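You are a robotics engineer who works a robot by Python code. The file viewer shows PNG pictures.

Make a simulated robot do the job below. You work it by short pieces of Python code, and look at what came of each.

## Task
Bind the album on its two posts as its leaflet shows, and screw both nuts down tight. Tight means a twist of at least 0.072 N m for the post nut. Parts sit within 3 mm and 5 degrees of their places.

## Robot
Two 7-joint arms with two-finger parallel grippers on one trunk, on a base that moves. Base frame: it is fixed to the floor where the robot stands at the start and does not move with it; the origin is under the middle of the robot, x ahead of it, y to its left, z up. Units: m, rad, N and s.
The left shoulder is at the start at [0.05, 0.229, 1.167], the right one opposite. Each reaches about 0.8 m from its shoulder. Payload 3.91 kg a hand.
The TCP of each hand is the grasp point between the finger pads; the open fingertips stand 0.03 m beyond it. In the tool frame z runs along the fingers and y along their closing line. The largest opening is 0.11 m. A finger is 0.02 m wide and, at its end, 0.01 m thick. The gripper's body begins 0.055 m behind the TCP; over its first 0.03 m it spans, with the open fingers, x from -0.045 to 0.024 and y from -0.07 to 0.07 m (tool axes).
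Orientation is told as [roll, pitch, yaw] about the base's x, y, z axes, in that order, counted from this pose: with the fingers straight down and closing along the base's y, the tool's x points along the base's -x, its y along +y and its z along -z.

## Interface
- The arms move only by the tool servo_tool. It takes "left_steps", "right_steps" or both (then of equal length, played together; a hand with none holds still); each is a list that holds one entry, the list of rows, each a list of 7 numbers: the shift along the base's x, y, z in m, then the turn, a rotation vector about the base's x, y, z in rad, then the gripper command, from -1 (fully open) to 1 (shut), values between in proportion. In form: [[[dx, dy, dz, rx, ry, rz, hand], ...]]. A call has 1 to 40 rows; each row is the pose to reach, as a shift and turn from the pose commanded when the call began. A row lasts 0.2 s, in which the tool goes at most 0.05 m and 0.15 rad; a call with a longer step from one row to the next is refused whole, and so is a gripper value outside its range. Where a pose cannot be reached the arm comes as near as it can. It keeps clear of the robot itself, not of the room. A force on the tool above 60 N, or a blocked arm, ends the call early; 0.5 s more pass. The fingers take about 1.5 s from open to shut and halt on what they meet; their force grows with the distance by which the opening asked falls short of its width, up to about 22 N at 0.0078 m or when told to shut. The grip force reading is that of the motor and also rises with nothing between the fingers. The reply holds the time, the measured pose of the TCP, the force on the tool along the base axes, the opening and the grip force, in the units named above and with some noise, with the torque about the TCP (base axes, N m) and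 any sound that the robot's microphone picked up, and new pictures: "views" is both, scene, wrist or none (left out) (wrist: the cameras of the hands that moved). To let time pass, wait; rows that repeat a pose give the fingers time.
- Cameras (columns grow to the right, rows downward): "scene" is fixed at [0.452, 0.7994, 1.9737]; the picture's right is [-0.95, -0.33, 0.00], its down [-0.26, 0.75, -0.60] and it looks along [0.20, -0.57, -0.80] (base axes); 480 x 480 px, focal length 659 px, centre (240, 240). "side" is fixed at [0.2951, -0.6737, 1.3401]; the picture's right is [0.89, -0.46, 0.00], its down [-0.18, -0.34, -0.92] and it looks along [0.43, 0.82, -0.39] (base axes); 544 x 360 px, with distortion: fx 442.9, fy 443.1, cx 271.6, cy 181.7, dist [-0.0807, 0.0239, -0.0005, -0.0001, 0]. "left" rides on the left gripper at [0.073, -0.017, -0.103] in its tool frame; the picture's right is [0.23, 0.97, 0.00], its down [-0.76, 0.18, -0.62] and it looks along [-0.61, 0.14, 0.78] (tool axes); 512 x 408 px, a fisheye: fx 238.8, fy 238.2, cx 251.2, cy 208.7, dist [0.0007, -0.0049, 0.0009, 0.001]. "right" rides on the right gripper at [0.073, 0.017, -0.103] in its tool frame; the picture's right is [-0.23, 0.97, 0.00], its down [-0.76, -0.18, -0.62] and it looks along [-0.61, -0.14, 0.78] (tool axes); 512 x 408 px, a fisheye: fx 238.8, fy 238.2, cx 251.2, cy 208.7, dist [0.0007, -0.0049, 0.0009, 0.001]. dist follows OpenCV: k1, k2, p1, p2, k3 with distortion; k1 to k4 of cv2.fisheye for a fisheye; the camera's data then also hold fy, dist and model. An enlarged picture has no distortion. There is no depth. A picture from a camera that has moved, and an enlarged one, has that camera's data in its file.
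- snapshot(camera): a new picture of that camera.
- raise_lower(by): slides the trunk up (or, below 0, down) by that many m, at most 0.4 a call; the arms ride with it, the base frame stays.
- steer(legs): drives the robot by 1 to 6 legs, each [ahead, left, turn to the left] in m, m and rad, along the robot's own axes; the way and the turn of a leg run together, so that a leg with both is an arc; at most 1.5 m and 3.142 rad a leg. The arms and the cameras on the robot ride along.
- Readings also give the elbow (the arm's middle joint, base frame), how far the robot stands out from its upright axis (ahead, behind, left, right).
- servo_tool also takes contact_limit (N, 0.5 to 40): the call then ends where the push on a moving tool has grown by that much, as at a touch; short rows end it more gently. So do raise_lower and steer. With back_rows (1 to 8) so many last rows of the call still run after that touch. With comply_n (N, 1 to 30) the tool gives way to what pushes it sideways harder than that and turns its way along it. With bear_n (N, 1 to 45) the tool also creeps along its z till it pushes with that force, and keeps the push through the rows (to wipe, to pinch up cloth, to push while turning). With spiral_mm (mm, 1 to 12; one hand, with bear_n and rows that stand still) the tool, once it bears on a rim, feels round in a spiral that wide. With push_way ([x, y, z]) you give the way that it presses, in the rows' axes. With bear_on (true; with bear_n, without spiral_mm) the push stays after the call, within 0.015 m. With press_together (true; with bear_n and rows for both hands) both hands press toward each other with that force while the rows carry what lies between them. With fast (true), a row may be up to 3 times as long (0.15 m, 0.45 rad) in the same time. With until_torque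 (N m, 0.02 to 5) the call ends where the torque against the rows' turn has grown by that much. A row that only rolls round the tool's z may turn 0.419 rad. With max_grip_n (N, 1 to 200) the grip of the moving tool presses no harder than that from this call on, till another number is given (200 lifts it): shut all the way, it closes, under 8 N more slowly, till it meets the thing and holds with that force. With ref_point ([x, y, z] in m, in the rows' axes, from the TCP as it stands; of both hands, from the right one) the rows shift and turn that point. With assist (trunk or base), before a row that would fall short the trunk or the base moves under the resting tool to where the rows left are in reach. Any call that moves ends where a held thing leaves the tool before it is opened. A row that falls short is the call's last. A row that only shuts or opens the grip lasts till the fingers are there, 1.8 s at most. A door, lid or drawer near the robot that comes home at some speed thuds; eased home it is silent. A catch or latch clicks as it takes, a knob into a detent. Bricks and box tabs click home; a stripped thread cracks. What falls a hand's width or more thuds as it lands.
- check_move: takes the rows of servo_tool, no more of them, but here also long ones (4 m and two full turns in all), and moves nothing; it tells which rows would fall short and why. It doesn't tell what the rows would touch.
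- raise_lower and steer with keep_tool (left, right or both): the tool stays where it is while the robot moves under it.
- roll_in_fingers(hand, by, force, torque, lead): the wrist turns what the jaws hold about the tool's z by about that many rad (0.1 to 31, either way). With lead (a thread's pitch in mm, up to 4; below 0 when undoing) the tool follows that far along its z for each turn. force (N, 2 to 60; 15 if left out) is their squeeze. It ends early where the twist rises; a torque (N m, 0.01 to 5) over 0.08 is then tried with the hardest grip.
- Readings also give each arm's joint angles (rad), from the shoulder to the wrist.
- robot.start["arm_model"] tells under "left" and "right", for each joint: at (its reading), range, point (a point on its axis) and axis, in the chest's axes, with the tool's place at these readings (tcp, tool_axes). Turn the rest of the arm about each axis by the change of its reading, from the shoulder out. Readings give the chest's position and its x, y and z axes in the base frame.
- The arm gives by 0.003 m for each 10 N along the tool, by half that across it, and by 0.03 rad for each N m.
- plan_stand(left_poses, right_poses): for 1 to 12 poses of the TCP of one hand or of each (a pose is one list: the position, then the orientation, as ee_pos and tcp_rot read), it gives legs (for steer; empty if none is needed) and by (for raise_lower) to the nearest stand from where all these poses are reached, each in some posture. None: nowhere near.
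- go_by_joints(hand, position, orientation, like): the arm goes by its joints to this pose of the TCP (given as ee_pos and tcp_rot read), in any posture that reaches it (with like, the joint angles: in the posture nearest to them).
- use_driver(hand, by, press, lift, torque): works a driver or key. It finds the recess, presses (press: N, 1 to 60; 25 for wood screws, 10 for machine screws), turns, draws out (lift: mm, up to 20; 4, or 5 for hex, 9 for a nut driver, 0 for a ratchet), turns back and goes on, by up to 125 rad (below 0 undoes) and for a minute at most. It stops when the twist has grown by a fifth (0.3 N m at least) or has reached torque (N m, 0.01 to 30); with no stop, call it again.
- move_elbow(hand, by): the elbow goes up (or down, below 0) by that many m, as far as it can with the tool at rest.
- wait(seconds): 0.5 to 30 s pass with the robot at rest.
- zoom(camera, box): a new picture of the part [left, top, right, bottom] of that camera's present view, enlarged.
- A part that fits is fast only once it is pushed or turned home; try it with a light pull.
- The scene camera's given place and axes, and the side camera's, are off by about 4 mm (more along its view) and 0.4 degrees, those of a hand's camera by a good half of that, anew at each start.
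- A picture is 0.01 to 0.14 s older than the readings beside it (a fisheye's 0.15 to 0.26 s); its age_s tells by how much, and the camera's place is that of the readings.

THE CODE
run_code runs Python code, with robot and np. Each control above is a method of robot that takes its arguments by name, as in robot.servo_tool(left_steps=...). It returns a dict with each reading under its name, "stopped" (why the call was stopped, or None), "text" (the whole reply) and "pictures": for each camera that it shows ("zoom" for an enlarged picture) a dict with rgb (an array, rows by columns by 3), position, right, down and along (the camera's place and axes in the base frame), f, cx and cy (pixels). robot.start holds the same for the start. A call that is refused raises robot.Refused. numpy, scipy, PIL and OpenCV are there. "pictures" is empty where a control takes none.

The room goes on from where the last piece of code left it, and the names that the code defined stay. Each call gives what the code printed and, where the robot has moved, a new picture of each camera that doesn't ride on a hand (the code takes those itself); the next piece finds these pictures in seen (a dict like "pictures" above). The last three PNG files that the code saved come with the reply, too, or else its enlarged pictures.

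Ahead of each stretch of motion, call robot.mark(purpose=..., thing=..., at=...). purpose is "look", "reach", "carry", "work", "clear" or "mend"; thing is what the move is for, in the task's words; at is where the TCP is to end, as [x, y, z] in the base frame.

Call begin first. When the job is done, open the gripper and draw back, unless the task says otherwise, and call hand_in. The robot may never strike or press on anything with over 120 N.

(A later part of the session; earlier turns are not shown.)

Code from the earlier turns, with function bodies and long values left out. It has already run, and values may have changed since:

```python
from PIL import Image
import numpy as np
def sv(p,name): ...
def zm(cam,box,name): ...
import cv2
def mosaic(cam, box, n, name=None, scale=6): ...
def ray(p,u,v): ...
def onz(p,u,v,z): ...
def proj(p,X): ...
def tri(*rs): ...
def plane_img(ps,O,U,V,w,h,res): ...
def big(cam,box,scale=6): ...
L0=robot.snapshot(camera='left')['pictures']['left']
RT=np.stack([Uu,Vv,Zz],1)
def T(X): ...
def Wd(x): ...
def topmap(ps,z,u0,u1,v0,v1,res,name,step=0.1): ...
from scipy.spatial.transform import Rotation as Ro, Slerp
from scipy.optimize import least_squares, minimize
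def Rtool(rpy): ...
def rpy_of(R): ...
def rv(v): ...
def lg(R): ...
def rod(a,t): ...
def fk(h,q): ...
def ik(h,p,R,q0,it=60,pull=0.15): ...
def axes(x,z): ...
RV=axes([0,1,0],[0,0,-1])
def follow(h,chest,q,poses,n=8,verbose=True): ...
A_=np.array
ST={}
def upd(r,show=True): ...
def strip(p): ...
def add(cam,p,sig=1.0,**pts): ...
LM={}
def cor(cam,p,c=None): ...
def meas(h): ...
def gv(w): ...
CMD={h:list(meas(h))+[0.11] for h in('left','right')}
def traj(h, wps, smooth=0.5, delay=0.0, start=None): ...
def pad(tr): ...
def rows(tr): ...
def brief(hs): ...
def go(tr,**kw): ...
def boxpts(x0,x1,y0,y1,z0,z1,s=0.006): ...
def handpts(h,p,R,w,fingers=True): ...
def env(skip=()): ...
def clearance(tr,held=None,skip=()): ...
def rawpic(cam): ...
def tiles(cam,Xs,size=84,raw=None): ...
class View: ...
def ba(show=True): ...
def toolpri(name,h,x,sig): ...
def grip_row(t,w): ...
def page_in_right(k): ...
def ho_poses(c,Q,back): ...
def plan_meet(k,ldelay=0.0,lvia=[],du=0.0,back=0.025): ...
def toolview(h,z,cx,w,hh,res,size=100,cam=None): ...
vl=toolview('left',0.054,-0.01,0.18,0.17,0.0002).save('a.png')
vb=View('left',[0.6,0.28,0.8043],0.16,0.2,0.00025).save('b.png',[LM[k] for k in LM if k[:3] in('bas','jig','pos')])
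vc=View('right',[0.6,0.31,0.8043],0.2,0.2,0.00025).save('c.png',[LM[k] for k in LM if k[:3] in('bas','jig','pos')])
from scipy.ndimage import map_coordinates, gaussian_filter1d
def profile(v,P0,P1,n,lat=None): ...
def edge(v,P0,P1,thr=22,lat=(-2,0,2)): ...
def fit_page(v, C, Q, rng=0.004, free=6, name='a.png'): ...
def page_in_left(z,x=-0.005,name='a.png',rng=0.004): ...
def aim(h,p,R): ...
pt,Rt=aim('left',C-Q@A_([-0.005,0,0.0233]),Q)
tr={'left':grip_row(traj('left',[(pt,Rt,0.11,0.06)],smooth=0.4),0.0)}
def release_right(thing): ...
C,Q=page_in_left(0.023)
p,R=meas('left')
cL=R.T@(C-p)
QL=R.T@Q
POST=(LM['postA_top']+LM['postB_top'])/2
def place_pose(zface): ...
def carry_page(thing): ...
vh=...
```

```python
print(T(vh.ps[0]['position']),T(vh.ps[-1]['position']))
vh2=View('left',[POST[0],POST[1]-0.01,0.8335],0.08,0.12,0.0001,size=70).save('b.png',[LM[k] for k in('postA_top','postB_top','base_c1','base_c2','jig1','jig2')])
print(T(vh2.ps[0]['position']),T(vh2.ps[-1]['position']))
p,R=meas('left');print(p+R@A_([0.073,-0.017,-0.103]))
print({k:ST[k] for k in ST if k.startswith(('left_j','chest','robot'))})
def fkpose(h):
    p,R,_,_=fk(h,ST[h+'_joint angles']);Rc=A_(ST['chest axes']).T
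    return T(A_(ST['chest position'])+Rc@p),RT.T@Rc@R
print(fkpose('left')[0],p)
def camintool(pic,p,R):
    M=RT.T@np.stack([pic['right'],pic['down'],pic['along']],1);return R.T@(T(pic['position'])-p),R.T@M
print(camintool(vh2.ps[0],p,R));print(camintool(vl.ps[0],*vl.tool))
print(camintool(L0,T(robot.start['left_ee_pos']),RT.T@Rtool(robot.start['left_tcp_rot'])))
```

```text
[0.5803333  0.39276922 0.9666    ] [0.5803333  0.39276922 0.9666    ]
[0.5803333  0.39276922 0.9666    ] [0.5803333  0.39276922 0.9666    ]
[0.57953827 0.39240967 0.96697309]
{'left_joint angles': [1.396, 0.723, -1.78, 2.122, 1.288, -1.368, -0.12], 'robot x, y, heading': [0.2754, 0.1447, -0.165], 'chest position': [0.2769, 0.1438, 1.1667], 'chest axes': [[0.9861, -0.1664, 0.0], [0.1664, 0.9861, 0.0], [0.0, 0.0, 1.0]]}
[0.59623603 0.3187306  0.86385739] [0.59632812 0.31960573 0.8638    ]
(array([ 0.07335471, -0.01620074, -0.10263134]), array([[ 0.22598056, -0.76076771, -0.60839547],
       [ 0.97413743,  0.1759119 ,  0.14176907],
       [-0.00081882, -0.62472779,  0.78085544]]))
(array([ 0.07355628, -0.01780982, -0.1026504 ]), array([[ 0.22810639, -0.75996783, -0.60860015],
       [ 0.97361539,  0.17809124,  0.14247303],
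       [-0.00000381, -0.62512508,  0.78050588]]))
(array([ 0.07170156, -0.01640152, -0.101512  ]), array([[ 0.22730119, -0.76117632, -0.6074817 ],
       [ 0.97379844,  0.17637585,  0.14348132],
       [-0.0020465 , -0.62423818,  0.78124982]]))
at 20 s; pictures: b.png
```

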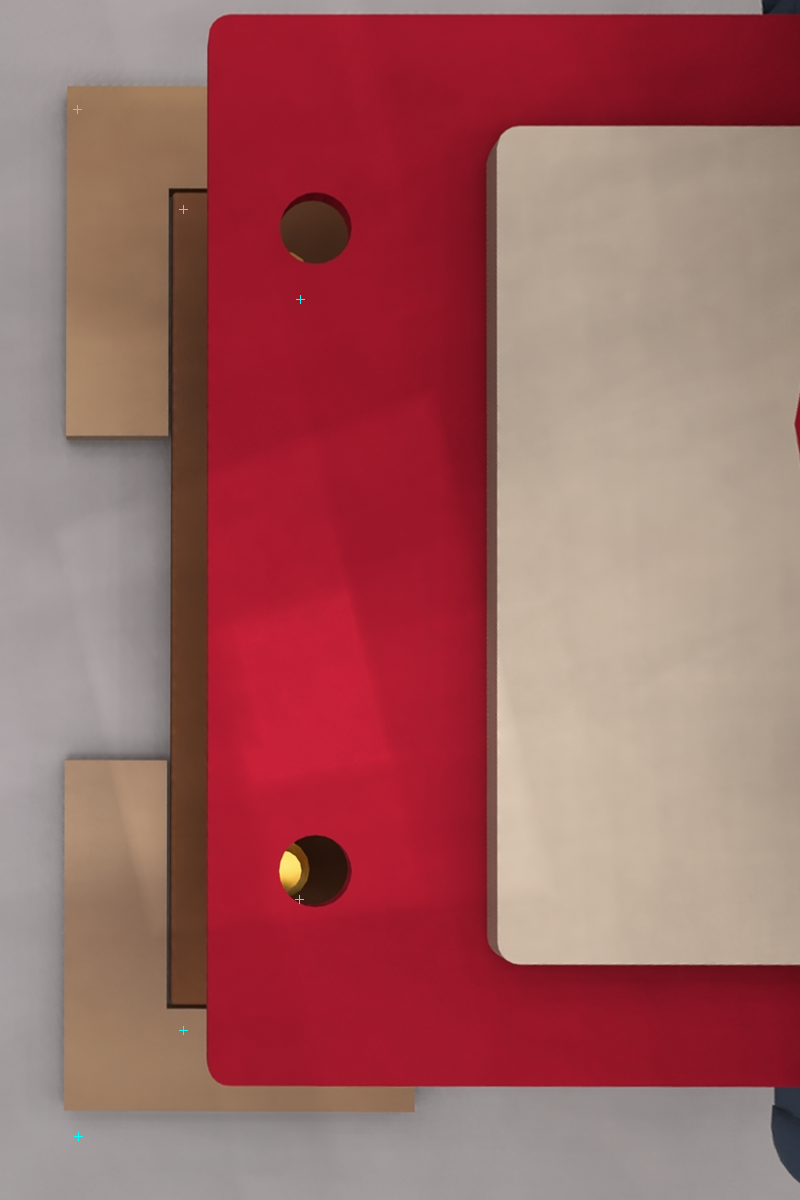

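```python
JIG=dict(w=None,off=None)
def jigpose(v,guess=None,rng=0.005):
    # outer edges of the two corner pieces at the spine end
    c=A_([0.5955,0.3990,0.8035]) if guess is None else guess
    O=v.ray(0,0)[0];E=[]
    for t in np.r_[np.linspace(.027,.056,10),-np.linspace(.027,.056,10)]:
        P=c+[t,0,0];q=edge(v,P-[0,rng,0],P+[0,rng,0],thr=16)
        if q is not None: E.append((1,0,q))
    for sg in(1,-1):
        for t in np.linspace(-.009,-.004,6):
            P=c+[sg*.063,t,0];q=edge(v,P-[sg*rng,0,0],P+[sg*rng,0,0],thr=16)
            if q is not None: E.append((0,sg,q))
    D=A_([v.ray(*e[2])[1] for e in E]);ax=A_([e[0] for e in E]);hv=A_([e[1] for e in E])*0.06295
    def f(x):
        X=(O+D*((x[2]-O[2])/D[:,2])[:,None]-x[:3])@rv([0,0,x[3]]);return (X[np.arange(len(E)),ax]-hv)/0.0001
    s=least_squares(f,np.r_[c,0],x_scale=0.001,loss='soft_l1');s=least_squares(f,s.x,x_scale=0.001,loss='cauchy')
    print('jig',s.x.round(4),'inliers',(np.abs(s.fun)<2).sum(),len(E));return s.x
def jigview(): return View('left',[POST[0],POST[1]+0.002,0.8335],0.07,0.13,0.0001,size=70)
vj=jigview();J=jigpose(vj)
o,d=vh2.ray(280,870.5);HP=0.0293;PA=o+d*(J[2]+HP-o[2])/d[2]
JIG['off']=(PA-J[:3])@rv([0,0,J[3]])+[0.03,0,0];print(PA,JIG)
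def posts(J): 
    Rj=rv([0,0,J[3]]);m=J[:3]+Rj@JIG['off'];return m,m-Rj[:,0]*.03,m+Rj[:,0]*.03
def misalign(hm,ydir,J):
    m,a,b=posts(J);e=m-hm;yaw=J[3]-np.arctan2(ydir[1],ydir[0])
    print('posts minus holes mm',(e*1000).round(2),'yaw',round(yaw,4));return e,yaw
C,Q=page_in_left(0.023);hm=C+Q[:,0]*.06
e,yaw=misalign(hm,Q[:,1],J);print('tilt',lg(Q@RV.T))
def corrected(e,yaw,hm,dz):
    p,R=meas('left');Y=rv([0,0,yaw])
    return CMD['left'][0]+[e[0],e[1],dz]+(Y-np.eye(3))@(p-hm),Y@CMD['left'][1]
if np.abs(e[:2]).max()<0.004:
    p1,R1_=corrected(e,yaw,hm,e[2]+0.004)
    go({'left':traj('left',[(p1,R1_,0,0.03)],smooth=0.3)})
    vj=jigview();J=jigpose(vj);C,Q=page_in_left(0.023);hm=C+Q[:,0]*.06;e,yaw=misalign(hm,Q[:,1],J);vj.save('b.png',posts(J)[1:])
```

```text
jig [ 0.5964  0.3995  0.803  -0.0028] inliers 26 32
[0.56648826 0.37672951 0.83234656] {'w': None, 'off': array([ 0.00013204, -0.0228393 ,  0.0293    ])}
inliers 66 of 69 rms mm 0.036
in tool [-4.89  1.42 21.19] rot [ 0.0028 -0.0012  0.0067]
posts minus holes mm [ -1.23   1.9  -10.24] yaw -0.0017
tilt [-0.00026933  0.00877322 -0.00112514]
STOP None ["left joints allow a turn about the tool's z of: [2.967, -3.491]"]
  left t 21.2 p [0.5945 0.3223 0.8584] dp [ 1.9  1.8 -0.4] dr [ 0.     0.001 -0.   ] F [0.4 0.4 0.2] M [-0.01 -0.01  0.  ] w 0.0992 13.8
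jig [ 0.5966  0.3983  0.8026 -0.0014] inliers 29 32
inliers 66 of 69 rms mm 0.033
in tool [-6.99  2.46 21.56] rot [-0.0029  0.0007  0.0052]
posts minus holes mm [-0.05  0.1  -5.02] yaw -0.0017
at 21 s; pictures: scene, side, a.png, b.png
```

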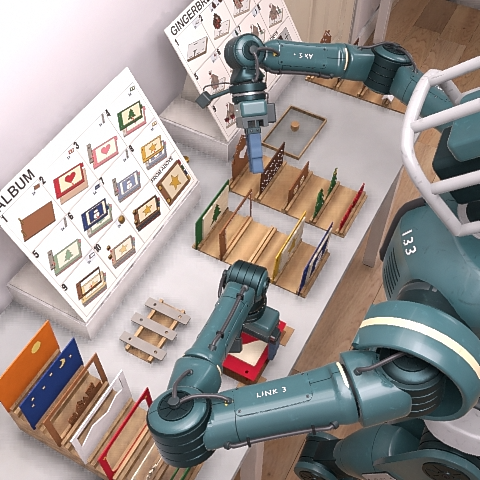

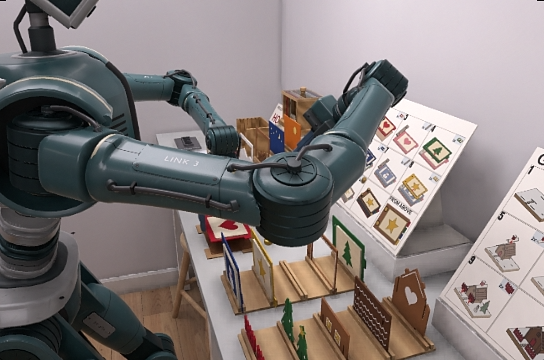

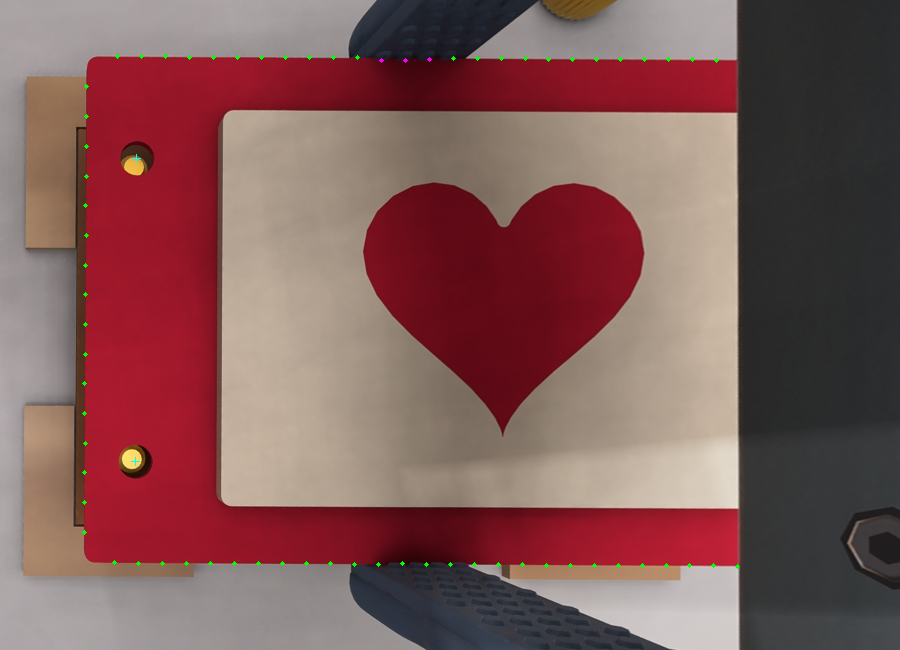

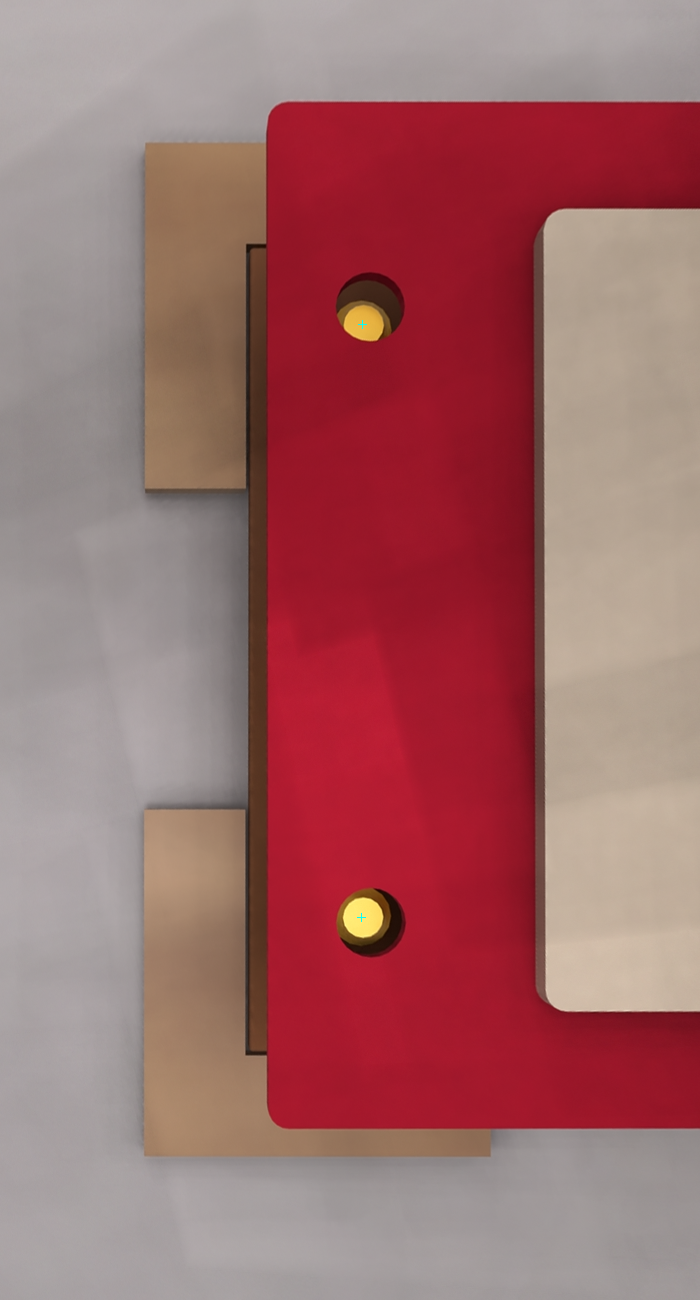

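```python
CIT={}
t_,M_=camintool(cor('left',vl.ps[0]),*vl.tool)
Ms=[M_,camintool(cor('left',vj.ps[0]),*meas('left'))[1],camintool(cor('left',L0),T(robot.start['left_ee_pos']),RT.T@Rtool(robot.start['left_tcp_rot']))[1]]
CIT['left']=[t_,Ro.from_matrix(A_(Ms)).mean().as_matrix()]
print(CIT,[lg(M@Ms[0].T) for M in Ms])
p1,R1_=corrected(e,yaw,hm,-0.0293)
r=go({'left':traj('left',[(p1,R1_,0,0.02)],smooth=0.3)},contact_limit=3)
vj=jigview();J=jigpose(vj);C,Q=page_in_left(0.023);hm=C+Q[:,0]*.06;e,yaw=misalign(hm,Q[:,1],J);vj.save('b.png',posts(J)[1:])
```

```text
{'left': [array([ 0.07407813, -0.015645  , -0.10280405]), array([[ 0.22965926, -0.76084278, -0.60693895],
       [ 0.97327061,  0.18015432,  0.14243853],
       [ 0.00096935, -0.62342817,  0.78188003]])]} [array([0., 0., 0.]), array([-0.00083282,  0.00277341,  0.0006364 ]), array([-0.0017921 ,  0.00161054,  0.00078567])]
STOP stopped in row 9 (left hand): the force on the tool changed by as much as was asked; the commanded pose now lies on the row's line, as far along as the tool got ["left joints allow a turn about the tool's z of: [2.967, -3.491]", "stopped in row 9 (left hand): the force on the tool changed by as much as was asked; the commanded pose now lies on the row's line, as far along as the tool got"]
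  left t 23.5 p [0.5939 0.322  0.8331] dp [0. 0. 0.] dr [0. 0. 0.] F [-0.7 -0.5  0.6] M [-0.01 -0.04 -0.01] w 0.0992 14.4
jig [ 0.5942  0.3981  0.803  -0.0018] inliers 32 32
inliers 64 of 69 rms mm 0.041
in tool [-6.83 -0.11 21.89] rot [-0.0076 -0.0006  0.0061]
posts minus holes mm [ 0.56  0.   21.02] yaw -0.0013
at 24 s; pictures: scene, side, a.png, b.png
```

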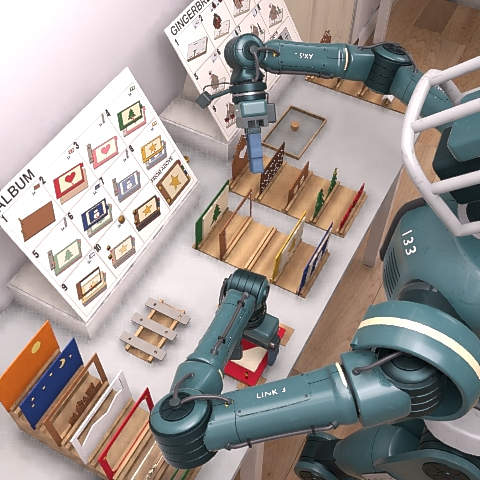

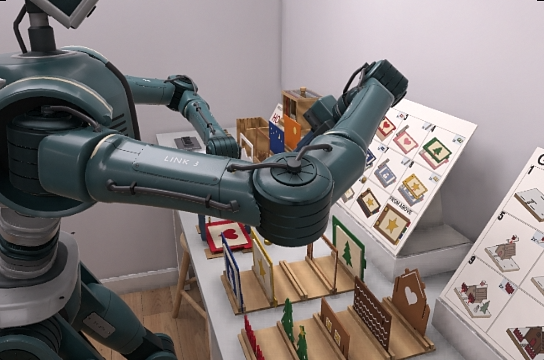

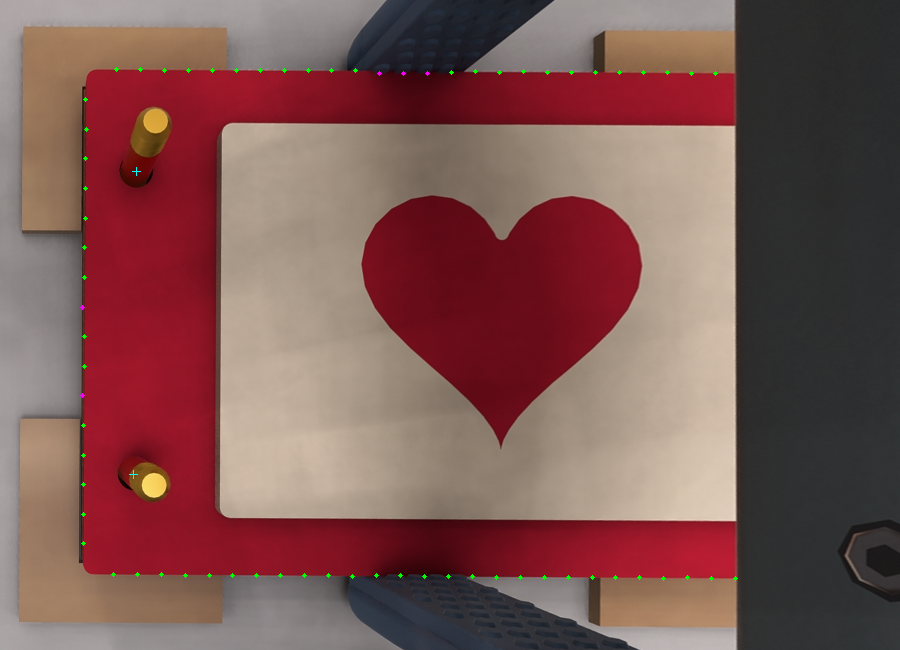

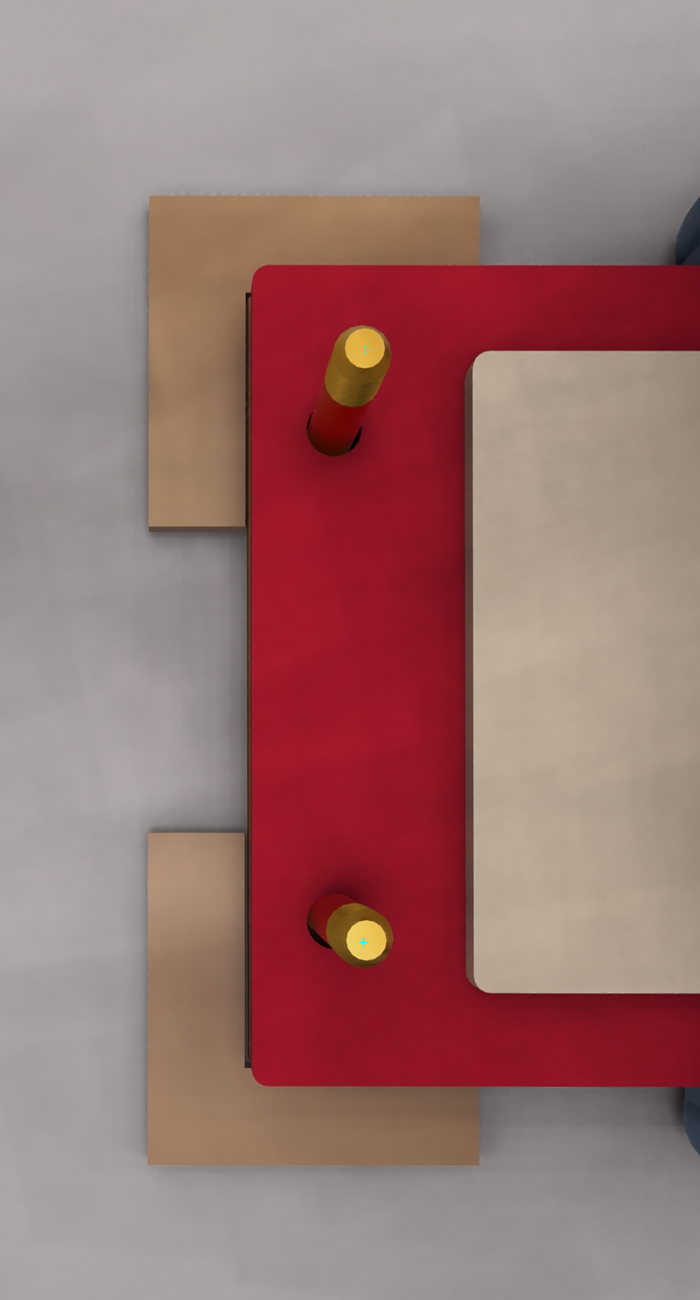

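```python
r=go({'left':traj('left',[(CMD['left'][0]+[0.0003,0,-0.0037],None,0,0.015)],smooth=0.2)},contact_limit=5)
def est(h): return CMD[h][0].copy(),meas(h)[1]
_cor=cor
def cor(cam,p,c=None): return p if p.get('fixed') else _cor(cam,p,c)
def fixpic(cam,p):
    if cam not in CIT: return p
    t,R=est(cam);q=dict(p);q['position']=Wd(t+R@CIT[cam][0]);q['right'],q['down'],q['along']=(RT@R@CIT[cam][1]).T;q['fixed']=True;return q
def rawpic(cam): return fixpic(cam,robot.snapshot(camera=cam)['pictures'][cam])
def tiles(cam,Xs,size=84,raw=None):
    raw=raw or rawpic(cam);H,W=raw['rgb'].shape[:2]
    q=proj(cor(cam,raw),Xs);ok=(q[:,0]>0)&(q[:,0]<W)&(q[:,1]>0)&(q[:,1]<H)
    q=q[ok];Xs=Xs[ok];ps=[];todo=np.ones(len(q),bool)
    while todo.any() and len(ps)<40:
        i=np.argmax(todo);near=todo&(np.abs(q-q[i]).max(1)<size*0.5);c=(q[near].min(0)+q[near].max(0))/2
        l=float(np.clip(c[0]-size/2,0,W-size));t=float(np.clip(c[1]-size/2,0,H-size))
        try: p=fixpic(cam,robot.zoom(camera=cam,box=[l,t,l+size,t+size])['pictures']['zoom'])
        except robot.Refused as e: todo[near]=False;continue
        ps.append(p);h,w=p['rgb'].shape[:2];z=proj(cor(cam,p),Xs)
        todo&=~((z[:,0]>25)&(z[:,0]<w-25)&(z[:,1]>25)&(z[:,1]<h-25));todo[i]=False
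    return ps
def toolview(h,z,cx,w,hh,res,size=100,cam=None):
    p,R=est(h);v=View(cam or h,p+R@A_([cx,0,z]),w,hh,res,A=-R[:,0],B=-R[:,1],size=size);v.tool=(p,R);return v
def aim(h,p,R): return A_(p,float),R@meas(h)[1].T@CMD[h][1]
def corrected(e,yaw,hm,dz):
    p,R=est('left');Y=rv([0,0,yaw])
    return p+[e[0],e[1],dz]+(Y-np.eye(3))@(p-hm),Y@CMD['left'][1]
vj=jigview();J=jigpose(vj);C,Q=page_in_left(0.023);hm=C+Q[:,0]*.06;e,yaw=misalign(hm,Q[:,1],J)
POST=posts(J)[0];print(POST)
SP=[(LM['sp%da'%i]+LM['sp%db'%i])/2 for i in(1,2,3)];print(SP)
def letgo_left(thing,z=0.885):
    p,R,w=CMD['left'];p1=A_([p[0],p[1],z])
    robot.mark(purpose='clear',thing=thing,at=Wd(p1).tolist())
    return go({'left':[(p,R,0.11)]+traj('left',[(p1,R,0.11,0.12)],smooth=0.4,start=(p,R,0.11))})
if e[2]>0.023:
    letgo_left('red heart page')
    View('left',[POST[0],0.32,0.806],0.18,0.14,0.0002).save('b.png')
    tr={'left':traj('left',[([SP[0][0],SP[0][1],0.882],RV,0.11,0.2),(SP[0]+[0,0,0.045],RV,0.11,0.08)])}
    if clearance(tr).min()>0.012:
        robot.mark(purpose='reach',thing='first spacer',at=Wd(SP[0]+[0,0,0.022]).tolist());go(tr)
        vs=View('left',SP[0]+[0,0.04,0],0.15,0.14,0.00015).save('c.png',[LM[k] for k in LM if k[:2]=='sp'])
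```

```text
STOP stopped in row 3 (left hand): the force on the tool changed by as much as was asked; the commanded pose now lies on the row's line, as far along as the tool got ["left joints allow a turn about the tool's z of: [2.967, -3.491]", "stopped in row 3 (left hand): the force on the tool changed by as much as was asked; the commanded pose now lies on the row's line, as far along as the tool got"]
  left t 24.8 p [0.5938 0.3219 0.8328] dp [0. 0. 0.] dr [0. 0. 0.] F [-0.5  0.1  0.9] M [ 0.03 -0.04 -0.03] w 0.0992 14.6
jig [ 0.5943  0.4003  0.8034 -0.0018] inliers 24 32
inliers 65 of 69 rms mm 0.036
in tool [-4.61 -0.13 21.28] rot [-0.0026 -0.0015  0.0053]
posts minus holes mm [ 0.55  0.11 21.21] yaw -0.0011
[0.59441636 0.3774693  0.83274923]
[array([0.77335425, 0.32482813, 0.81936936]), array([0.77802357, 0.36814674, 0.81939145]), array([0.77350834, 0.41467174, 0.81943804])]
at 25 s; pictures: scene, side, a.png
```

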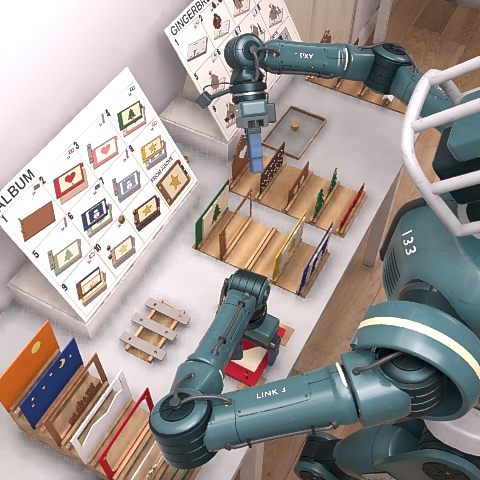

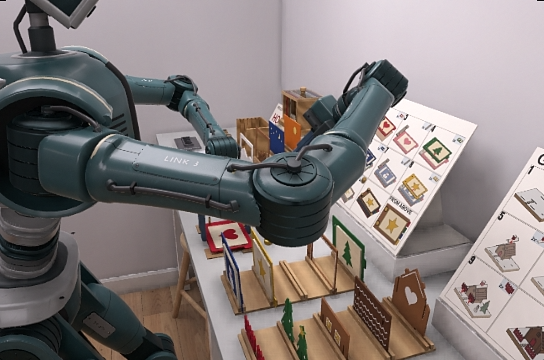

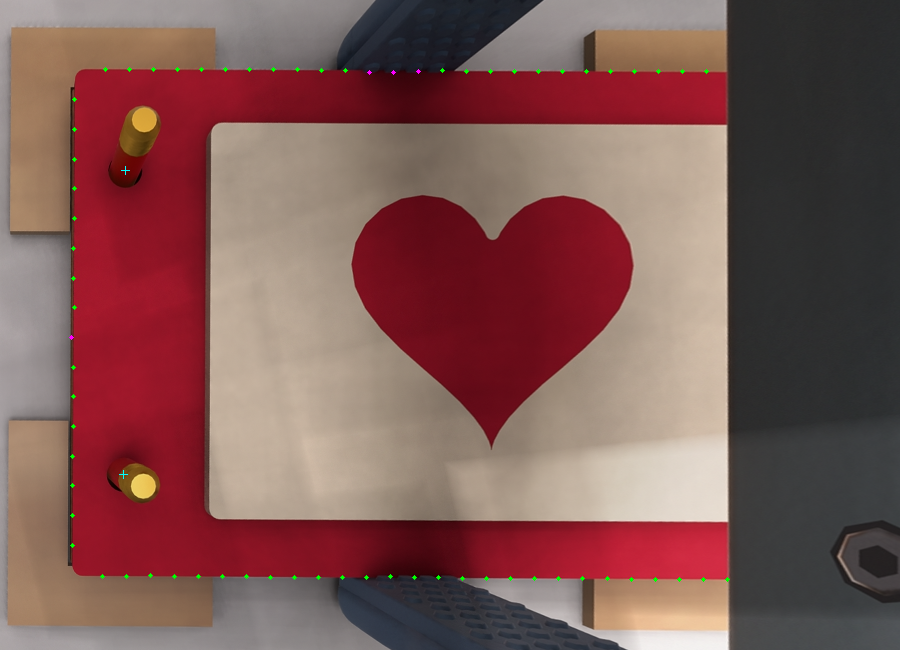

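```python
letgo_left('red heart page')
def check_page(zface,name='b.png'):
    v=View('left',[POST[0],POST[1]-0.055,zface],0.18,0.14,0.00015)
    J=jigpose(v,guess=POST-JIG['off']);m=posts(J)[0]
    C,Q=fit_page(v,A_([m[0],m[1]-0.06,zface]),RV,rng=0.003,name=name)
    print('face above base mm',round((C[2]-J[2])*1000,1),'tilt',lg(Q@RV.T).round(4),'xy',((C+Q[:,0]*.06-m)*1000).round(1));return J
J=check_page(0.8055)
```

```text
STOP None ["left joints allow a turn about the tool's z of: [2.793, -3.142]"]
  left t 26.6 p [0.594  0.32   0.8839] dp [ 0.2 -1.9 -1.1] dr [-0.005  0.012  0.002] F [-0.   0.1 -1.1] M [-0.02 -0.01 -0.01] w 0.11 0.0
jig [0.5943 0.4005 0.8042 0.0001] inliers 32 32
inliers 79 of 87 rms mm 0.059
face above base mm 2.0 tilt [-0.0018  0.0012 -0.0066] xy [  0.2   0.1 -27.4]
at 27 s; pictures: scene, side, b.png
```

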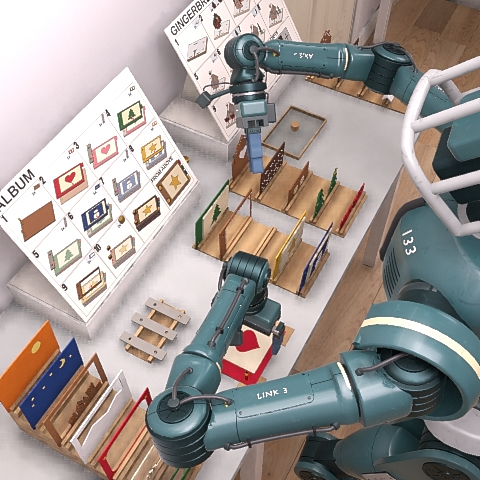

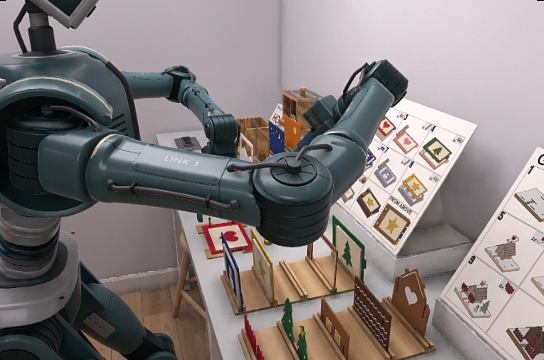

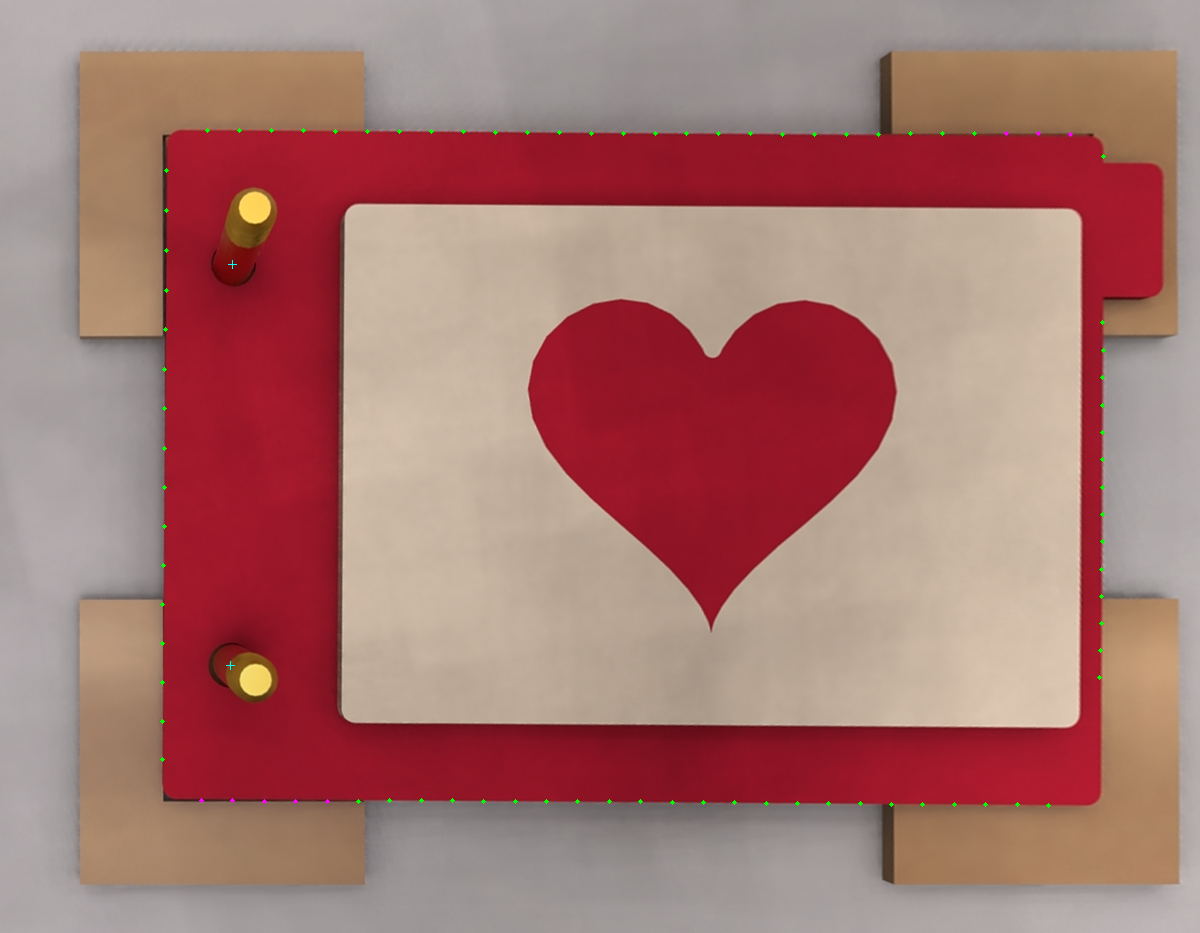

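```python
CIT['left'][0]=CIT['left'][0]+[-0.0028,0.0001,0];POST=A_([0.5943,0.3748,0.8333])
def blob_hole(v,X,r=0.0033):
    # fit a circle to the rim, coming from outside
    c=A_(X,float)
    for it in range(3):
        pts=[]
        for a in np.linspace(0,2*np.pi,36,endpoint=False):
            n=v.A*np.cos(a)+v.B*np.sin(a);q=edge(v,c+n*(r+(0.004 if it==0 else 0.001)),c+n*(0 if it==0 else r-0.001),thr=18,lat=(0,))
            if q is not None: pts.append(q)
        pts=A_(pts);s=least_squares(lambda x:np.linalg.norm(pts-x[:2],axis=1)-x[2],np.r_[pts.mean(0),r/v.res],loss='cauchy')
        c=v.pt(*s.x[:2])
    return s.x
def spacer_in_left(z=0.0235,x=0.0,name='a.png',Rs=None):
    p,R=est('left');Rs=R if Rs is None else Rs;c=p+R@A_([x,0,z])
    v=View('left',c,0.06,0.12,0.0001,A=-Rs[:,0],B=-Rs[:,1],size=70)
    hs=[blob_hole(v,c+Rs[:,1]*s*0.03) for s in(-1,1)]
    o=v.ray(0,0)[0];a,b=[v.pt(*h[:2]) for h in hs];k=0.06/np.linalg.norm(b-a);a=o+(a-o)*k;b=o+(b-o)*k
    v.save(name,[a,b]);m=(a+b)/2
    print('spacer in tool',(R.T@(m-p)*1000).round(2),'dir',(R.T@(b-a)/.06).round(4),'radii',[round(h[2]*k/10,2) for h in hs]);return m,(b-a)/.06
tr={'left':grip_row(traj('left',[([SP[0][0],SP[0][1],0.882],RV,0.11,0.2),(SP[0]+[0,0,0.0237],RV,0.11,0.06)]),0)}
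if clearance(tr).min()>0.012:
    robot.mark(purpose='reach',thing='first spacer',at=Wd(SP[0]+[0,0,0.0237]).tolist());go(tr)
    hm,yd=spacer_in_left()
```

```text
hands [99 99 99 99 99 99 99 99 99 99 99 99]
  L-env [99 99 95 93 74 47 32 29 29 29 29 45]
  R-env [99 99 99 99 99 99 99 99 99 99 99 99]
  every row is in reach
STOP None ["left joints allow a turn about the tool's z of: [2.269, -3.665]"]
  left t 29.8 p [0.7726 0.323  0.8414] dp [-0.8 -1.8 -1.7] dr [ 0.001  0.008 -0.003] F [-0.1  0.1 -0.6] M [-0.01 -0.01  0.  ] w 0.0995 15.5
spacer in tool [-0.43  0.04 23.76] dir [-0.0013  1.      0.    ] radii [np.float64(3.33), np.float64(3.34)]
at 30 s; pictures: scene, side, a.png
```

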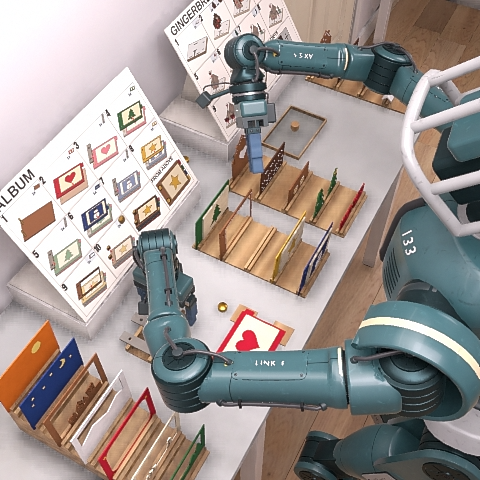

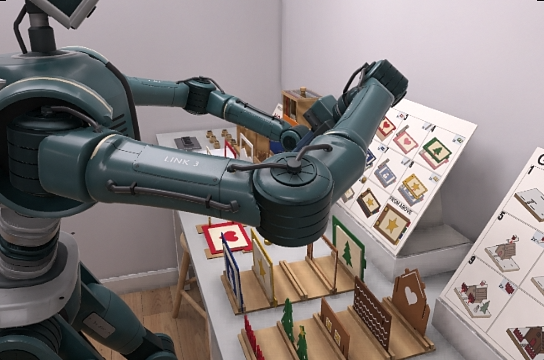

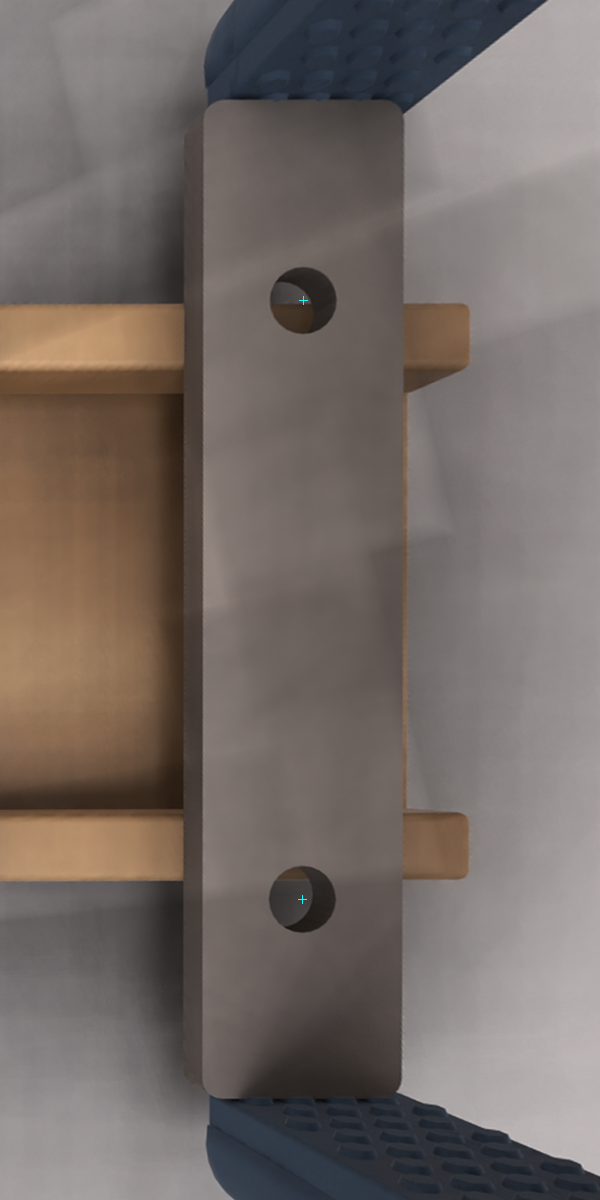

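```python
def carry_spacer(thing,hm,yd,Rk=RV):
    p,R=est('left');c=R.T@(hm-p)
    ph=POST+[0,0,0.009]-Rk@c
    tr={'left':traj('left',[(p+[0,0,0.02],None,0,0.1),([p[0]-0.03,p[1]+(ph[1]-p[1])*.3,ph[2]+0.015],Rk,0,0.2),(ph+[0,0,0.015],Rk,0,0.2),(ph,Rk,0,0.04)])}
    if clearance(tr).min()>0.008:
        robot.mark(purpose='carry',thing=thing,at=Wd(ph-[0,0,0.025]).tolist());go(tr)
def jigview(): return View('left',[POST[0],POST[1]+0.01,0.8335],0.08,0.13,0.0001,size=70)
def see_spacer(z=0.0235,x=0,Rs=None):
    vj=jigview();J=jigpose(vj,guess=POST-JIG['off'],rng=0.004);hm,yd=spacer_in_left(z,x,Rs=Rs);e,yaw=misalign(hm,yd,J)
    m,a,b=posts(J);vj.save('b.png',[a,b,a-[0,0,0.015],b-[0,0,0.015],J[:3]+[.063,0,0],J[:3]-[.063,0,0]]);return e,yaw,hm
carry_spacer('first spacer',hm,yd)
e,yaw,hm=see_spacer()
```

```text
hands [99 99 99 99 99 99 99 99 99 99 99]
  L-env [47 56 76 70 65 59 60 55 52 50 49]
  R-env [99 99 99 99 99 99 99 99 99 99 99]
  every row is in reach
STOP None ["left joints allow a turn about the tool's z of: [2.793, -3.316]"]
  left t 32.4 p [0.5942 0.3744 0.865 ] dp [-0.1 -0.8 -1.1] dr [ 0.001  0.01  -0.003] F [ 0.  -0.2  0.8] M [-0.    0.01  0.01] w 0.0995 13.2
jig [ 0.5947  0.3971  0.8022 -0.0002] inliers 30 32
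spacer in tool [-0.42  0.03 23.77] dir [-0.0013  1.     -0.    ] radii [np.float64(3.33), np.float64(3.34)]
posts minus holes mm [  0.76  -0.52 -10.79] yaw 0.0045
at 32 s; pictures: scene, side, a.png, b.png
```

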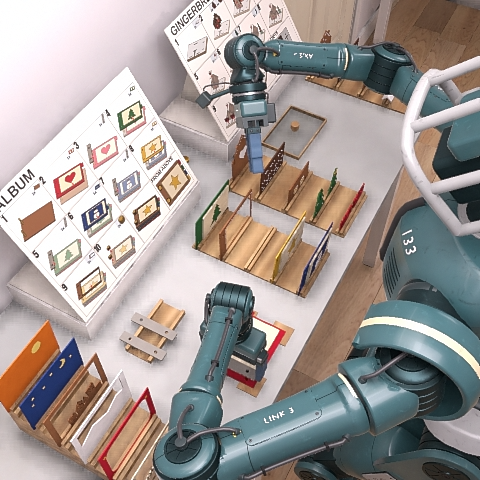

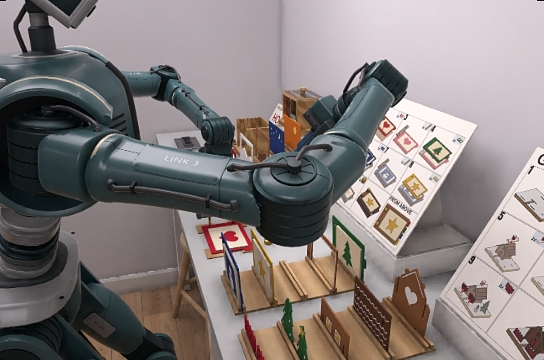

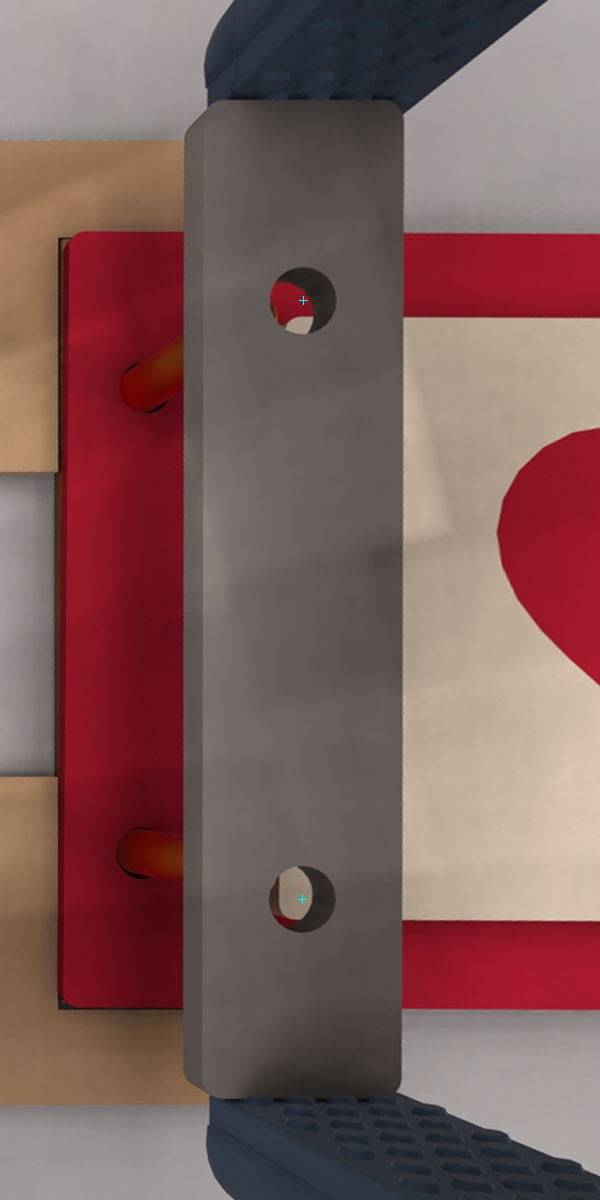

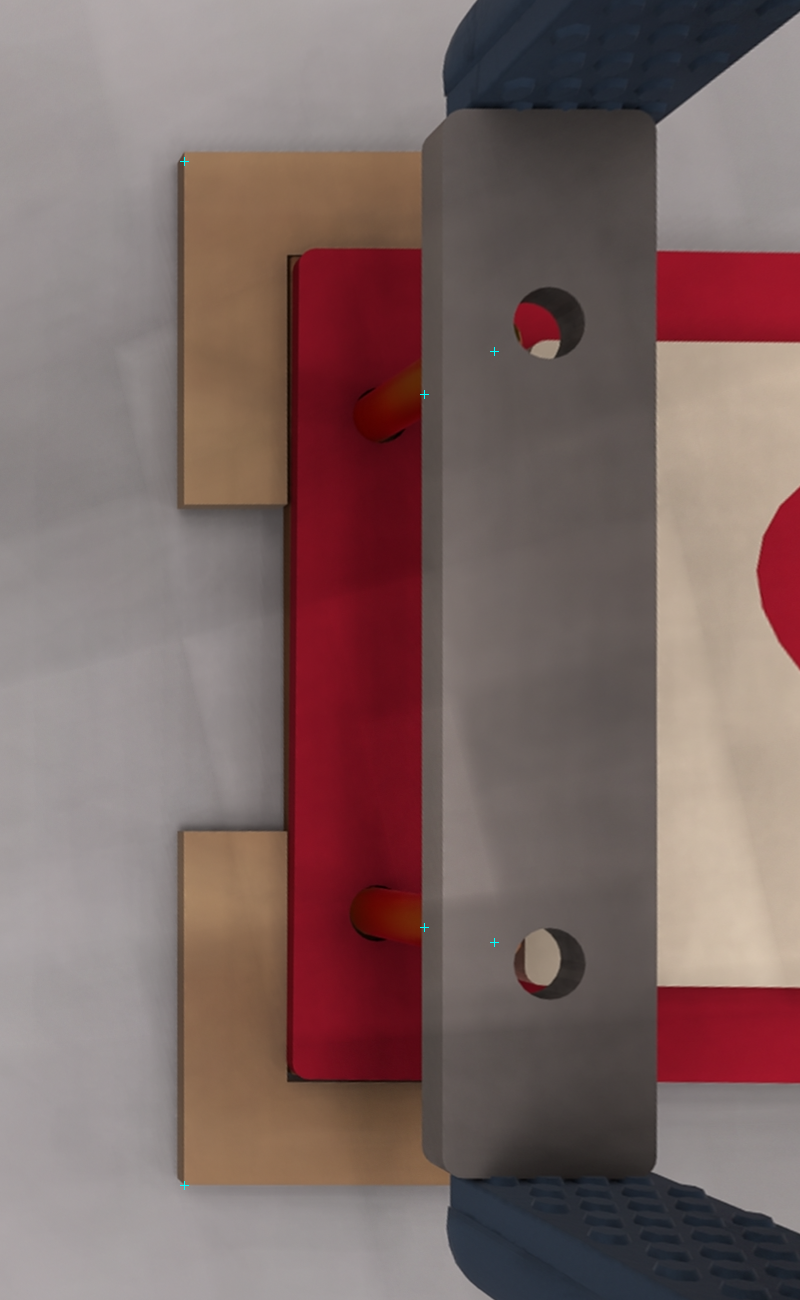

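```python
def edge2(v,P0,P1,frac=0.35,lat=(-3,0,3)):
    n=int(np.linalg.norm(A_(P1)-P0)/v.res*3);q,c=profile(v,P0,P1,n,lat)
    g=np.linalg.norm(gaussian_filter1d(c,2,axis=0,order=1),axis=1)
    if g.max()<1.2: return None
    i=np.argmax(g>frac*g.max())
    while i<n-1 and g[i+1]>g[i]: i+=1
    return q[i]
def jigpose(v,guess=None,rng=0.004):
    c=POST-JIG['off'] if guess is None else guess
    O=v.ray(0,0)[0];E=[]
    for t in np.r_[np.linspace(.027,.056,10),-np.linspace(.027,.056,10)]:
        P=c+[t,0,0];q=edge2(v,P-[0,rng,0],P+[0,rng,0],0.25)
        if q is not None: E.append((1,0,q))
    for sg in(1,-1):
        for t in np.linspace(-.009,-.004,6):
            P=c+[sg*.063,t,0];q=edge2(v,P-[sg*rng,0,0],P+[sg*rng,0,0],0.6)
            if q is not None: E.append((0,sg,q))
    D=A_([v.ray(*e[2])[1] for e in E]);ax=A_([e[0] for e in E]);hv=A_([e[1] for e in E])*0.06295
    def f(x):
        X=(O+D*((x[2]-O[2])/D[:,2])[:,None]-x[:3])@rv([0,0,x[3]]);return (X[np.arange(len(E)),ax]-hv)/0.0001
    s=least_squares(f,np.r_[c,0],x_scale=0.001,loss='soft_l1');s=least_squares(f,s.x,x_scale=0.001,loss='cauchy')
    for e_ in E: cv2.circle(v.im,(int(e_[2][0]),int(e_[2][1])),2,(0,255,0),-1)
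    print('jig',s.x.round(4),'inliers',(np.abs(s.fun)<2).sum(),len(E));return s.x
e,yaw,hm=see_spacer()
```

```text
jig [ 0.5952  0.3976  0.8039 -0.0002] inliers 32 32
spacer in tool [-0.43  0.03 23.77] dir [-0.0014  1.      0.    ] radii [np.float64(3.33), np.float64(3.34)]
posts minus holes mm [ 1.24 -0.02 -9.12] yaw 0.0046
at 32 s; pictures: a.png, b.png
```

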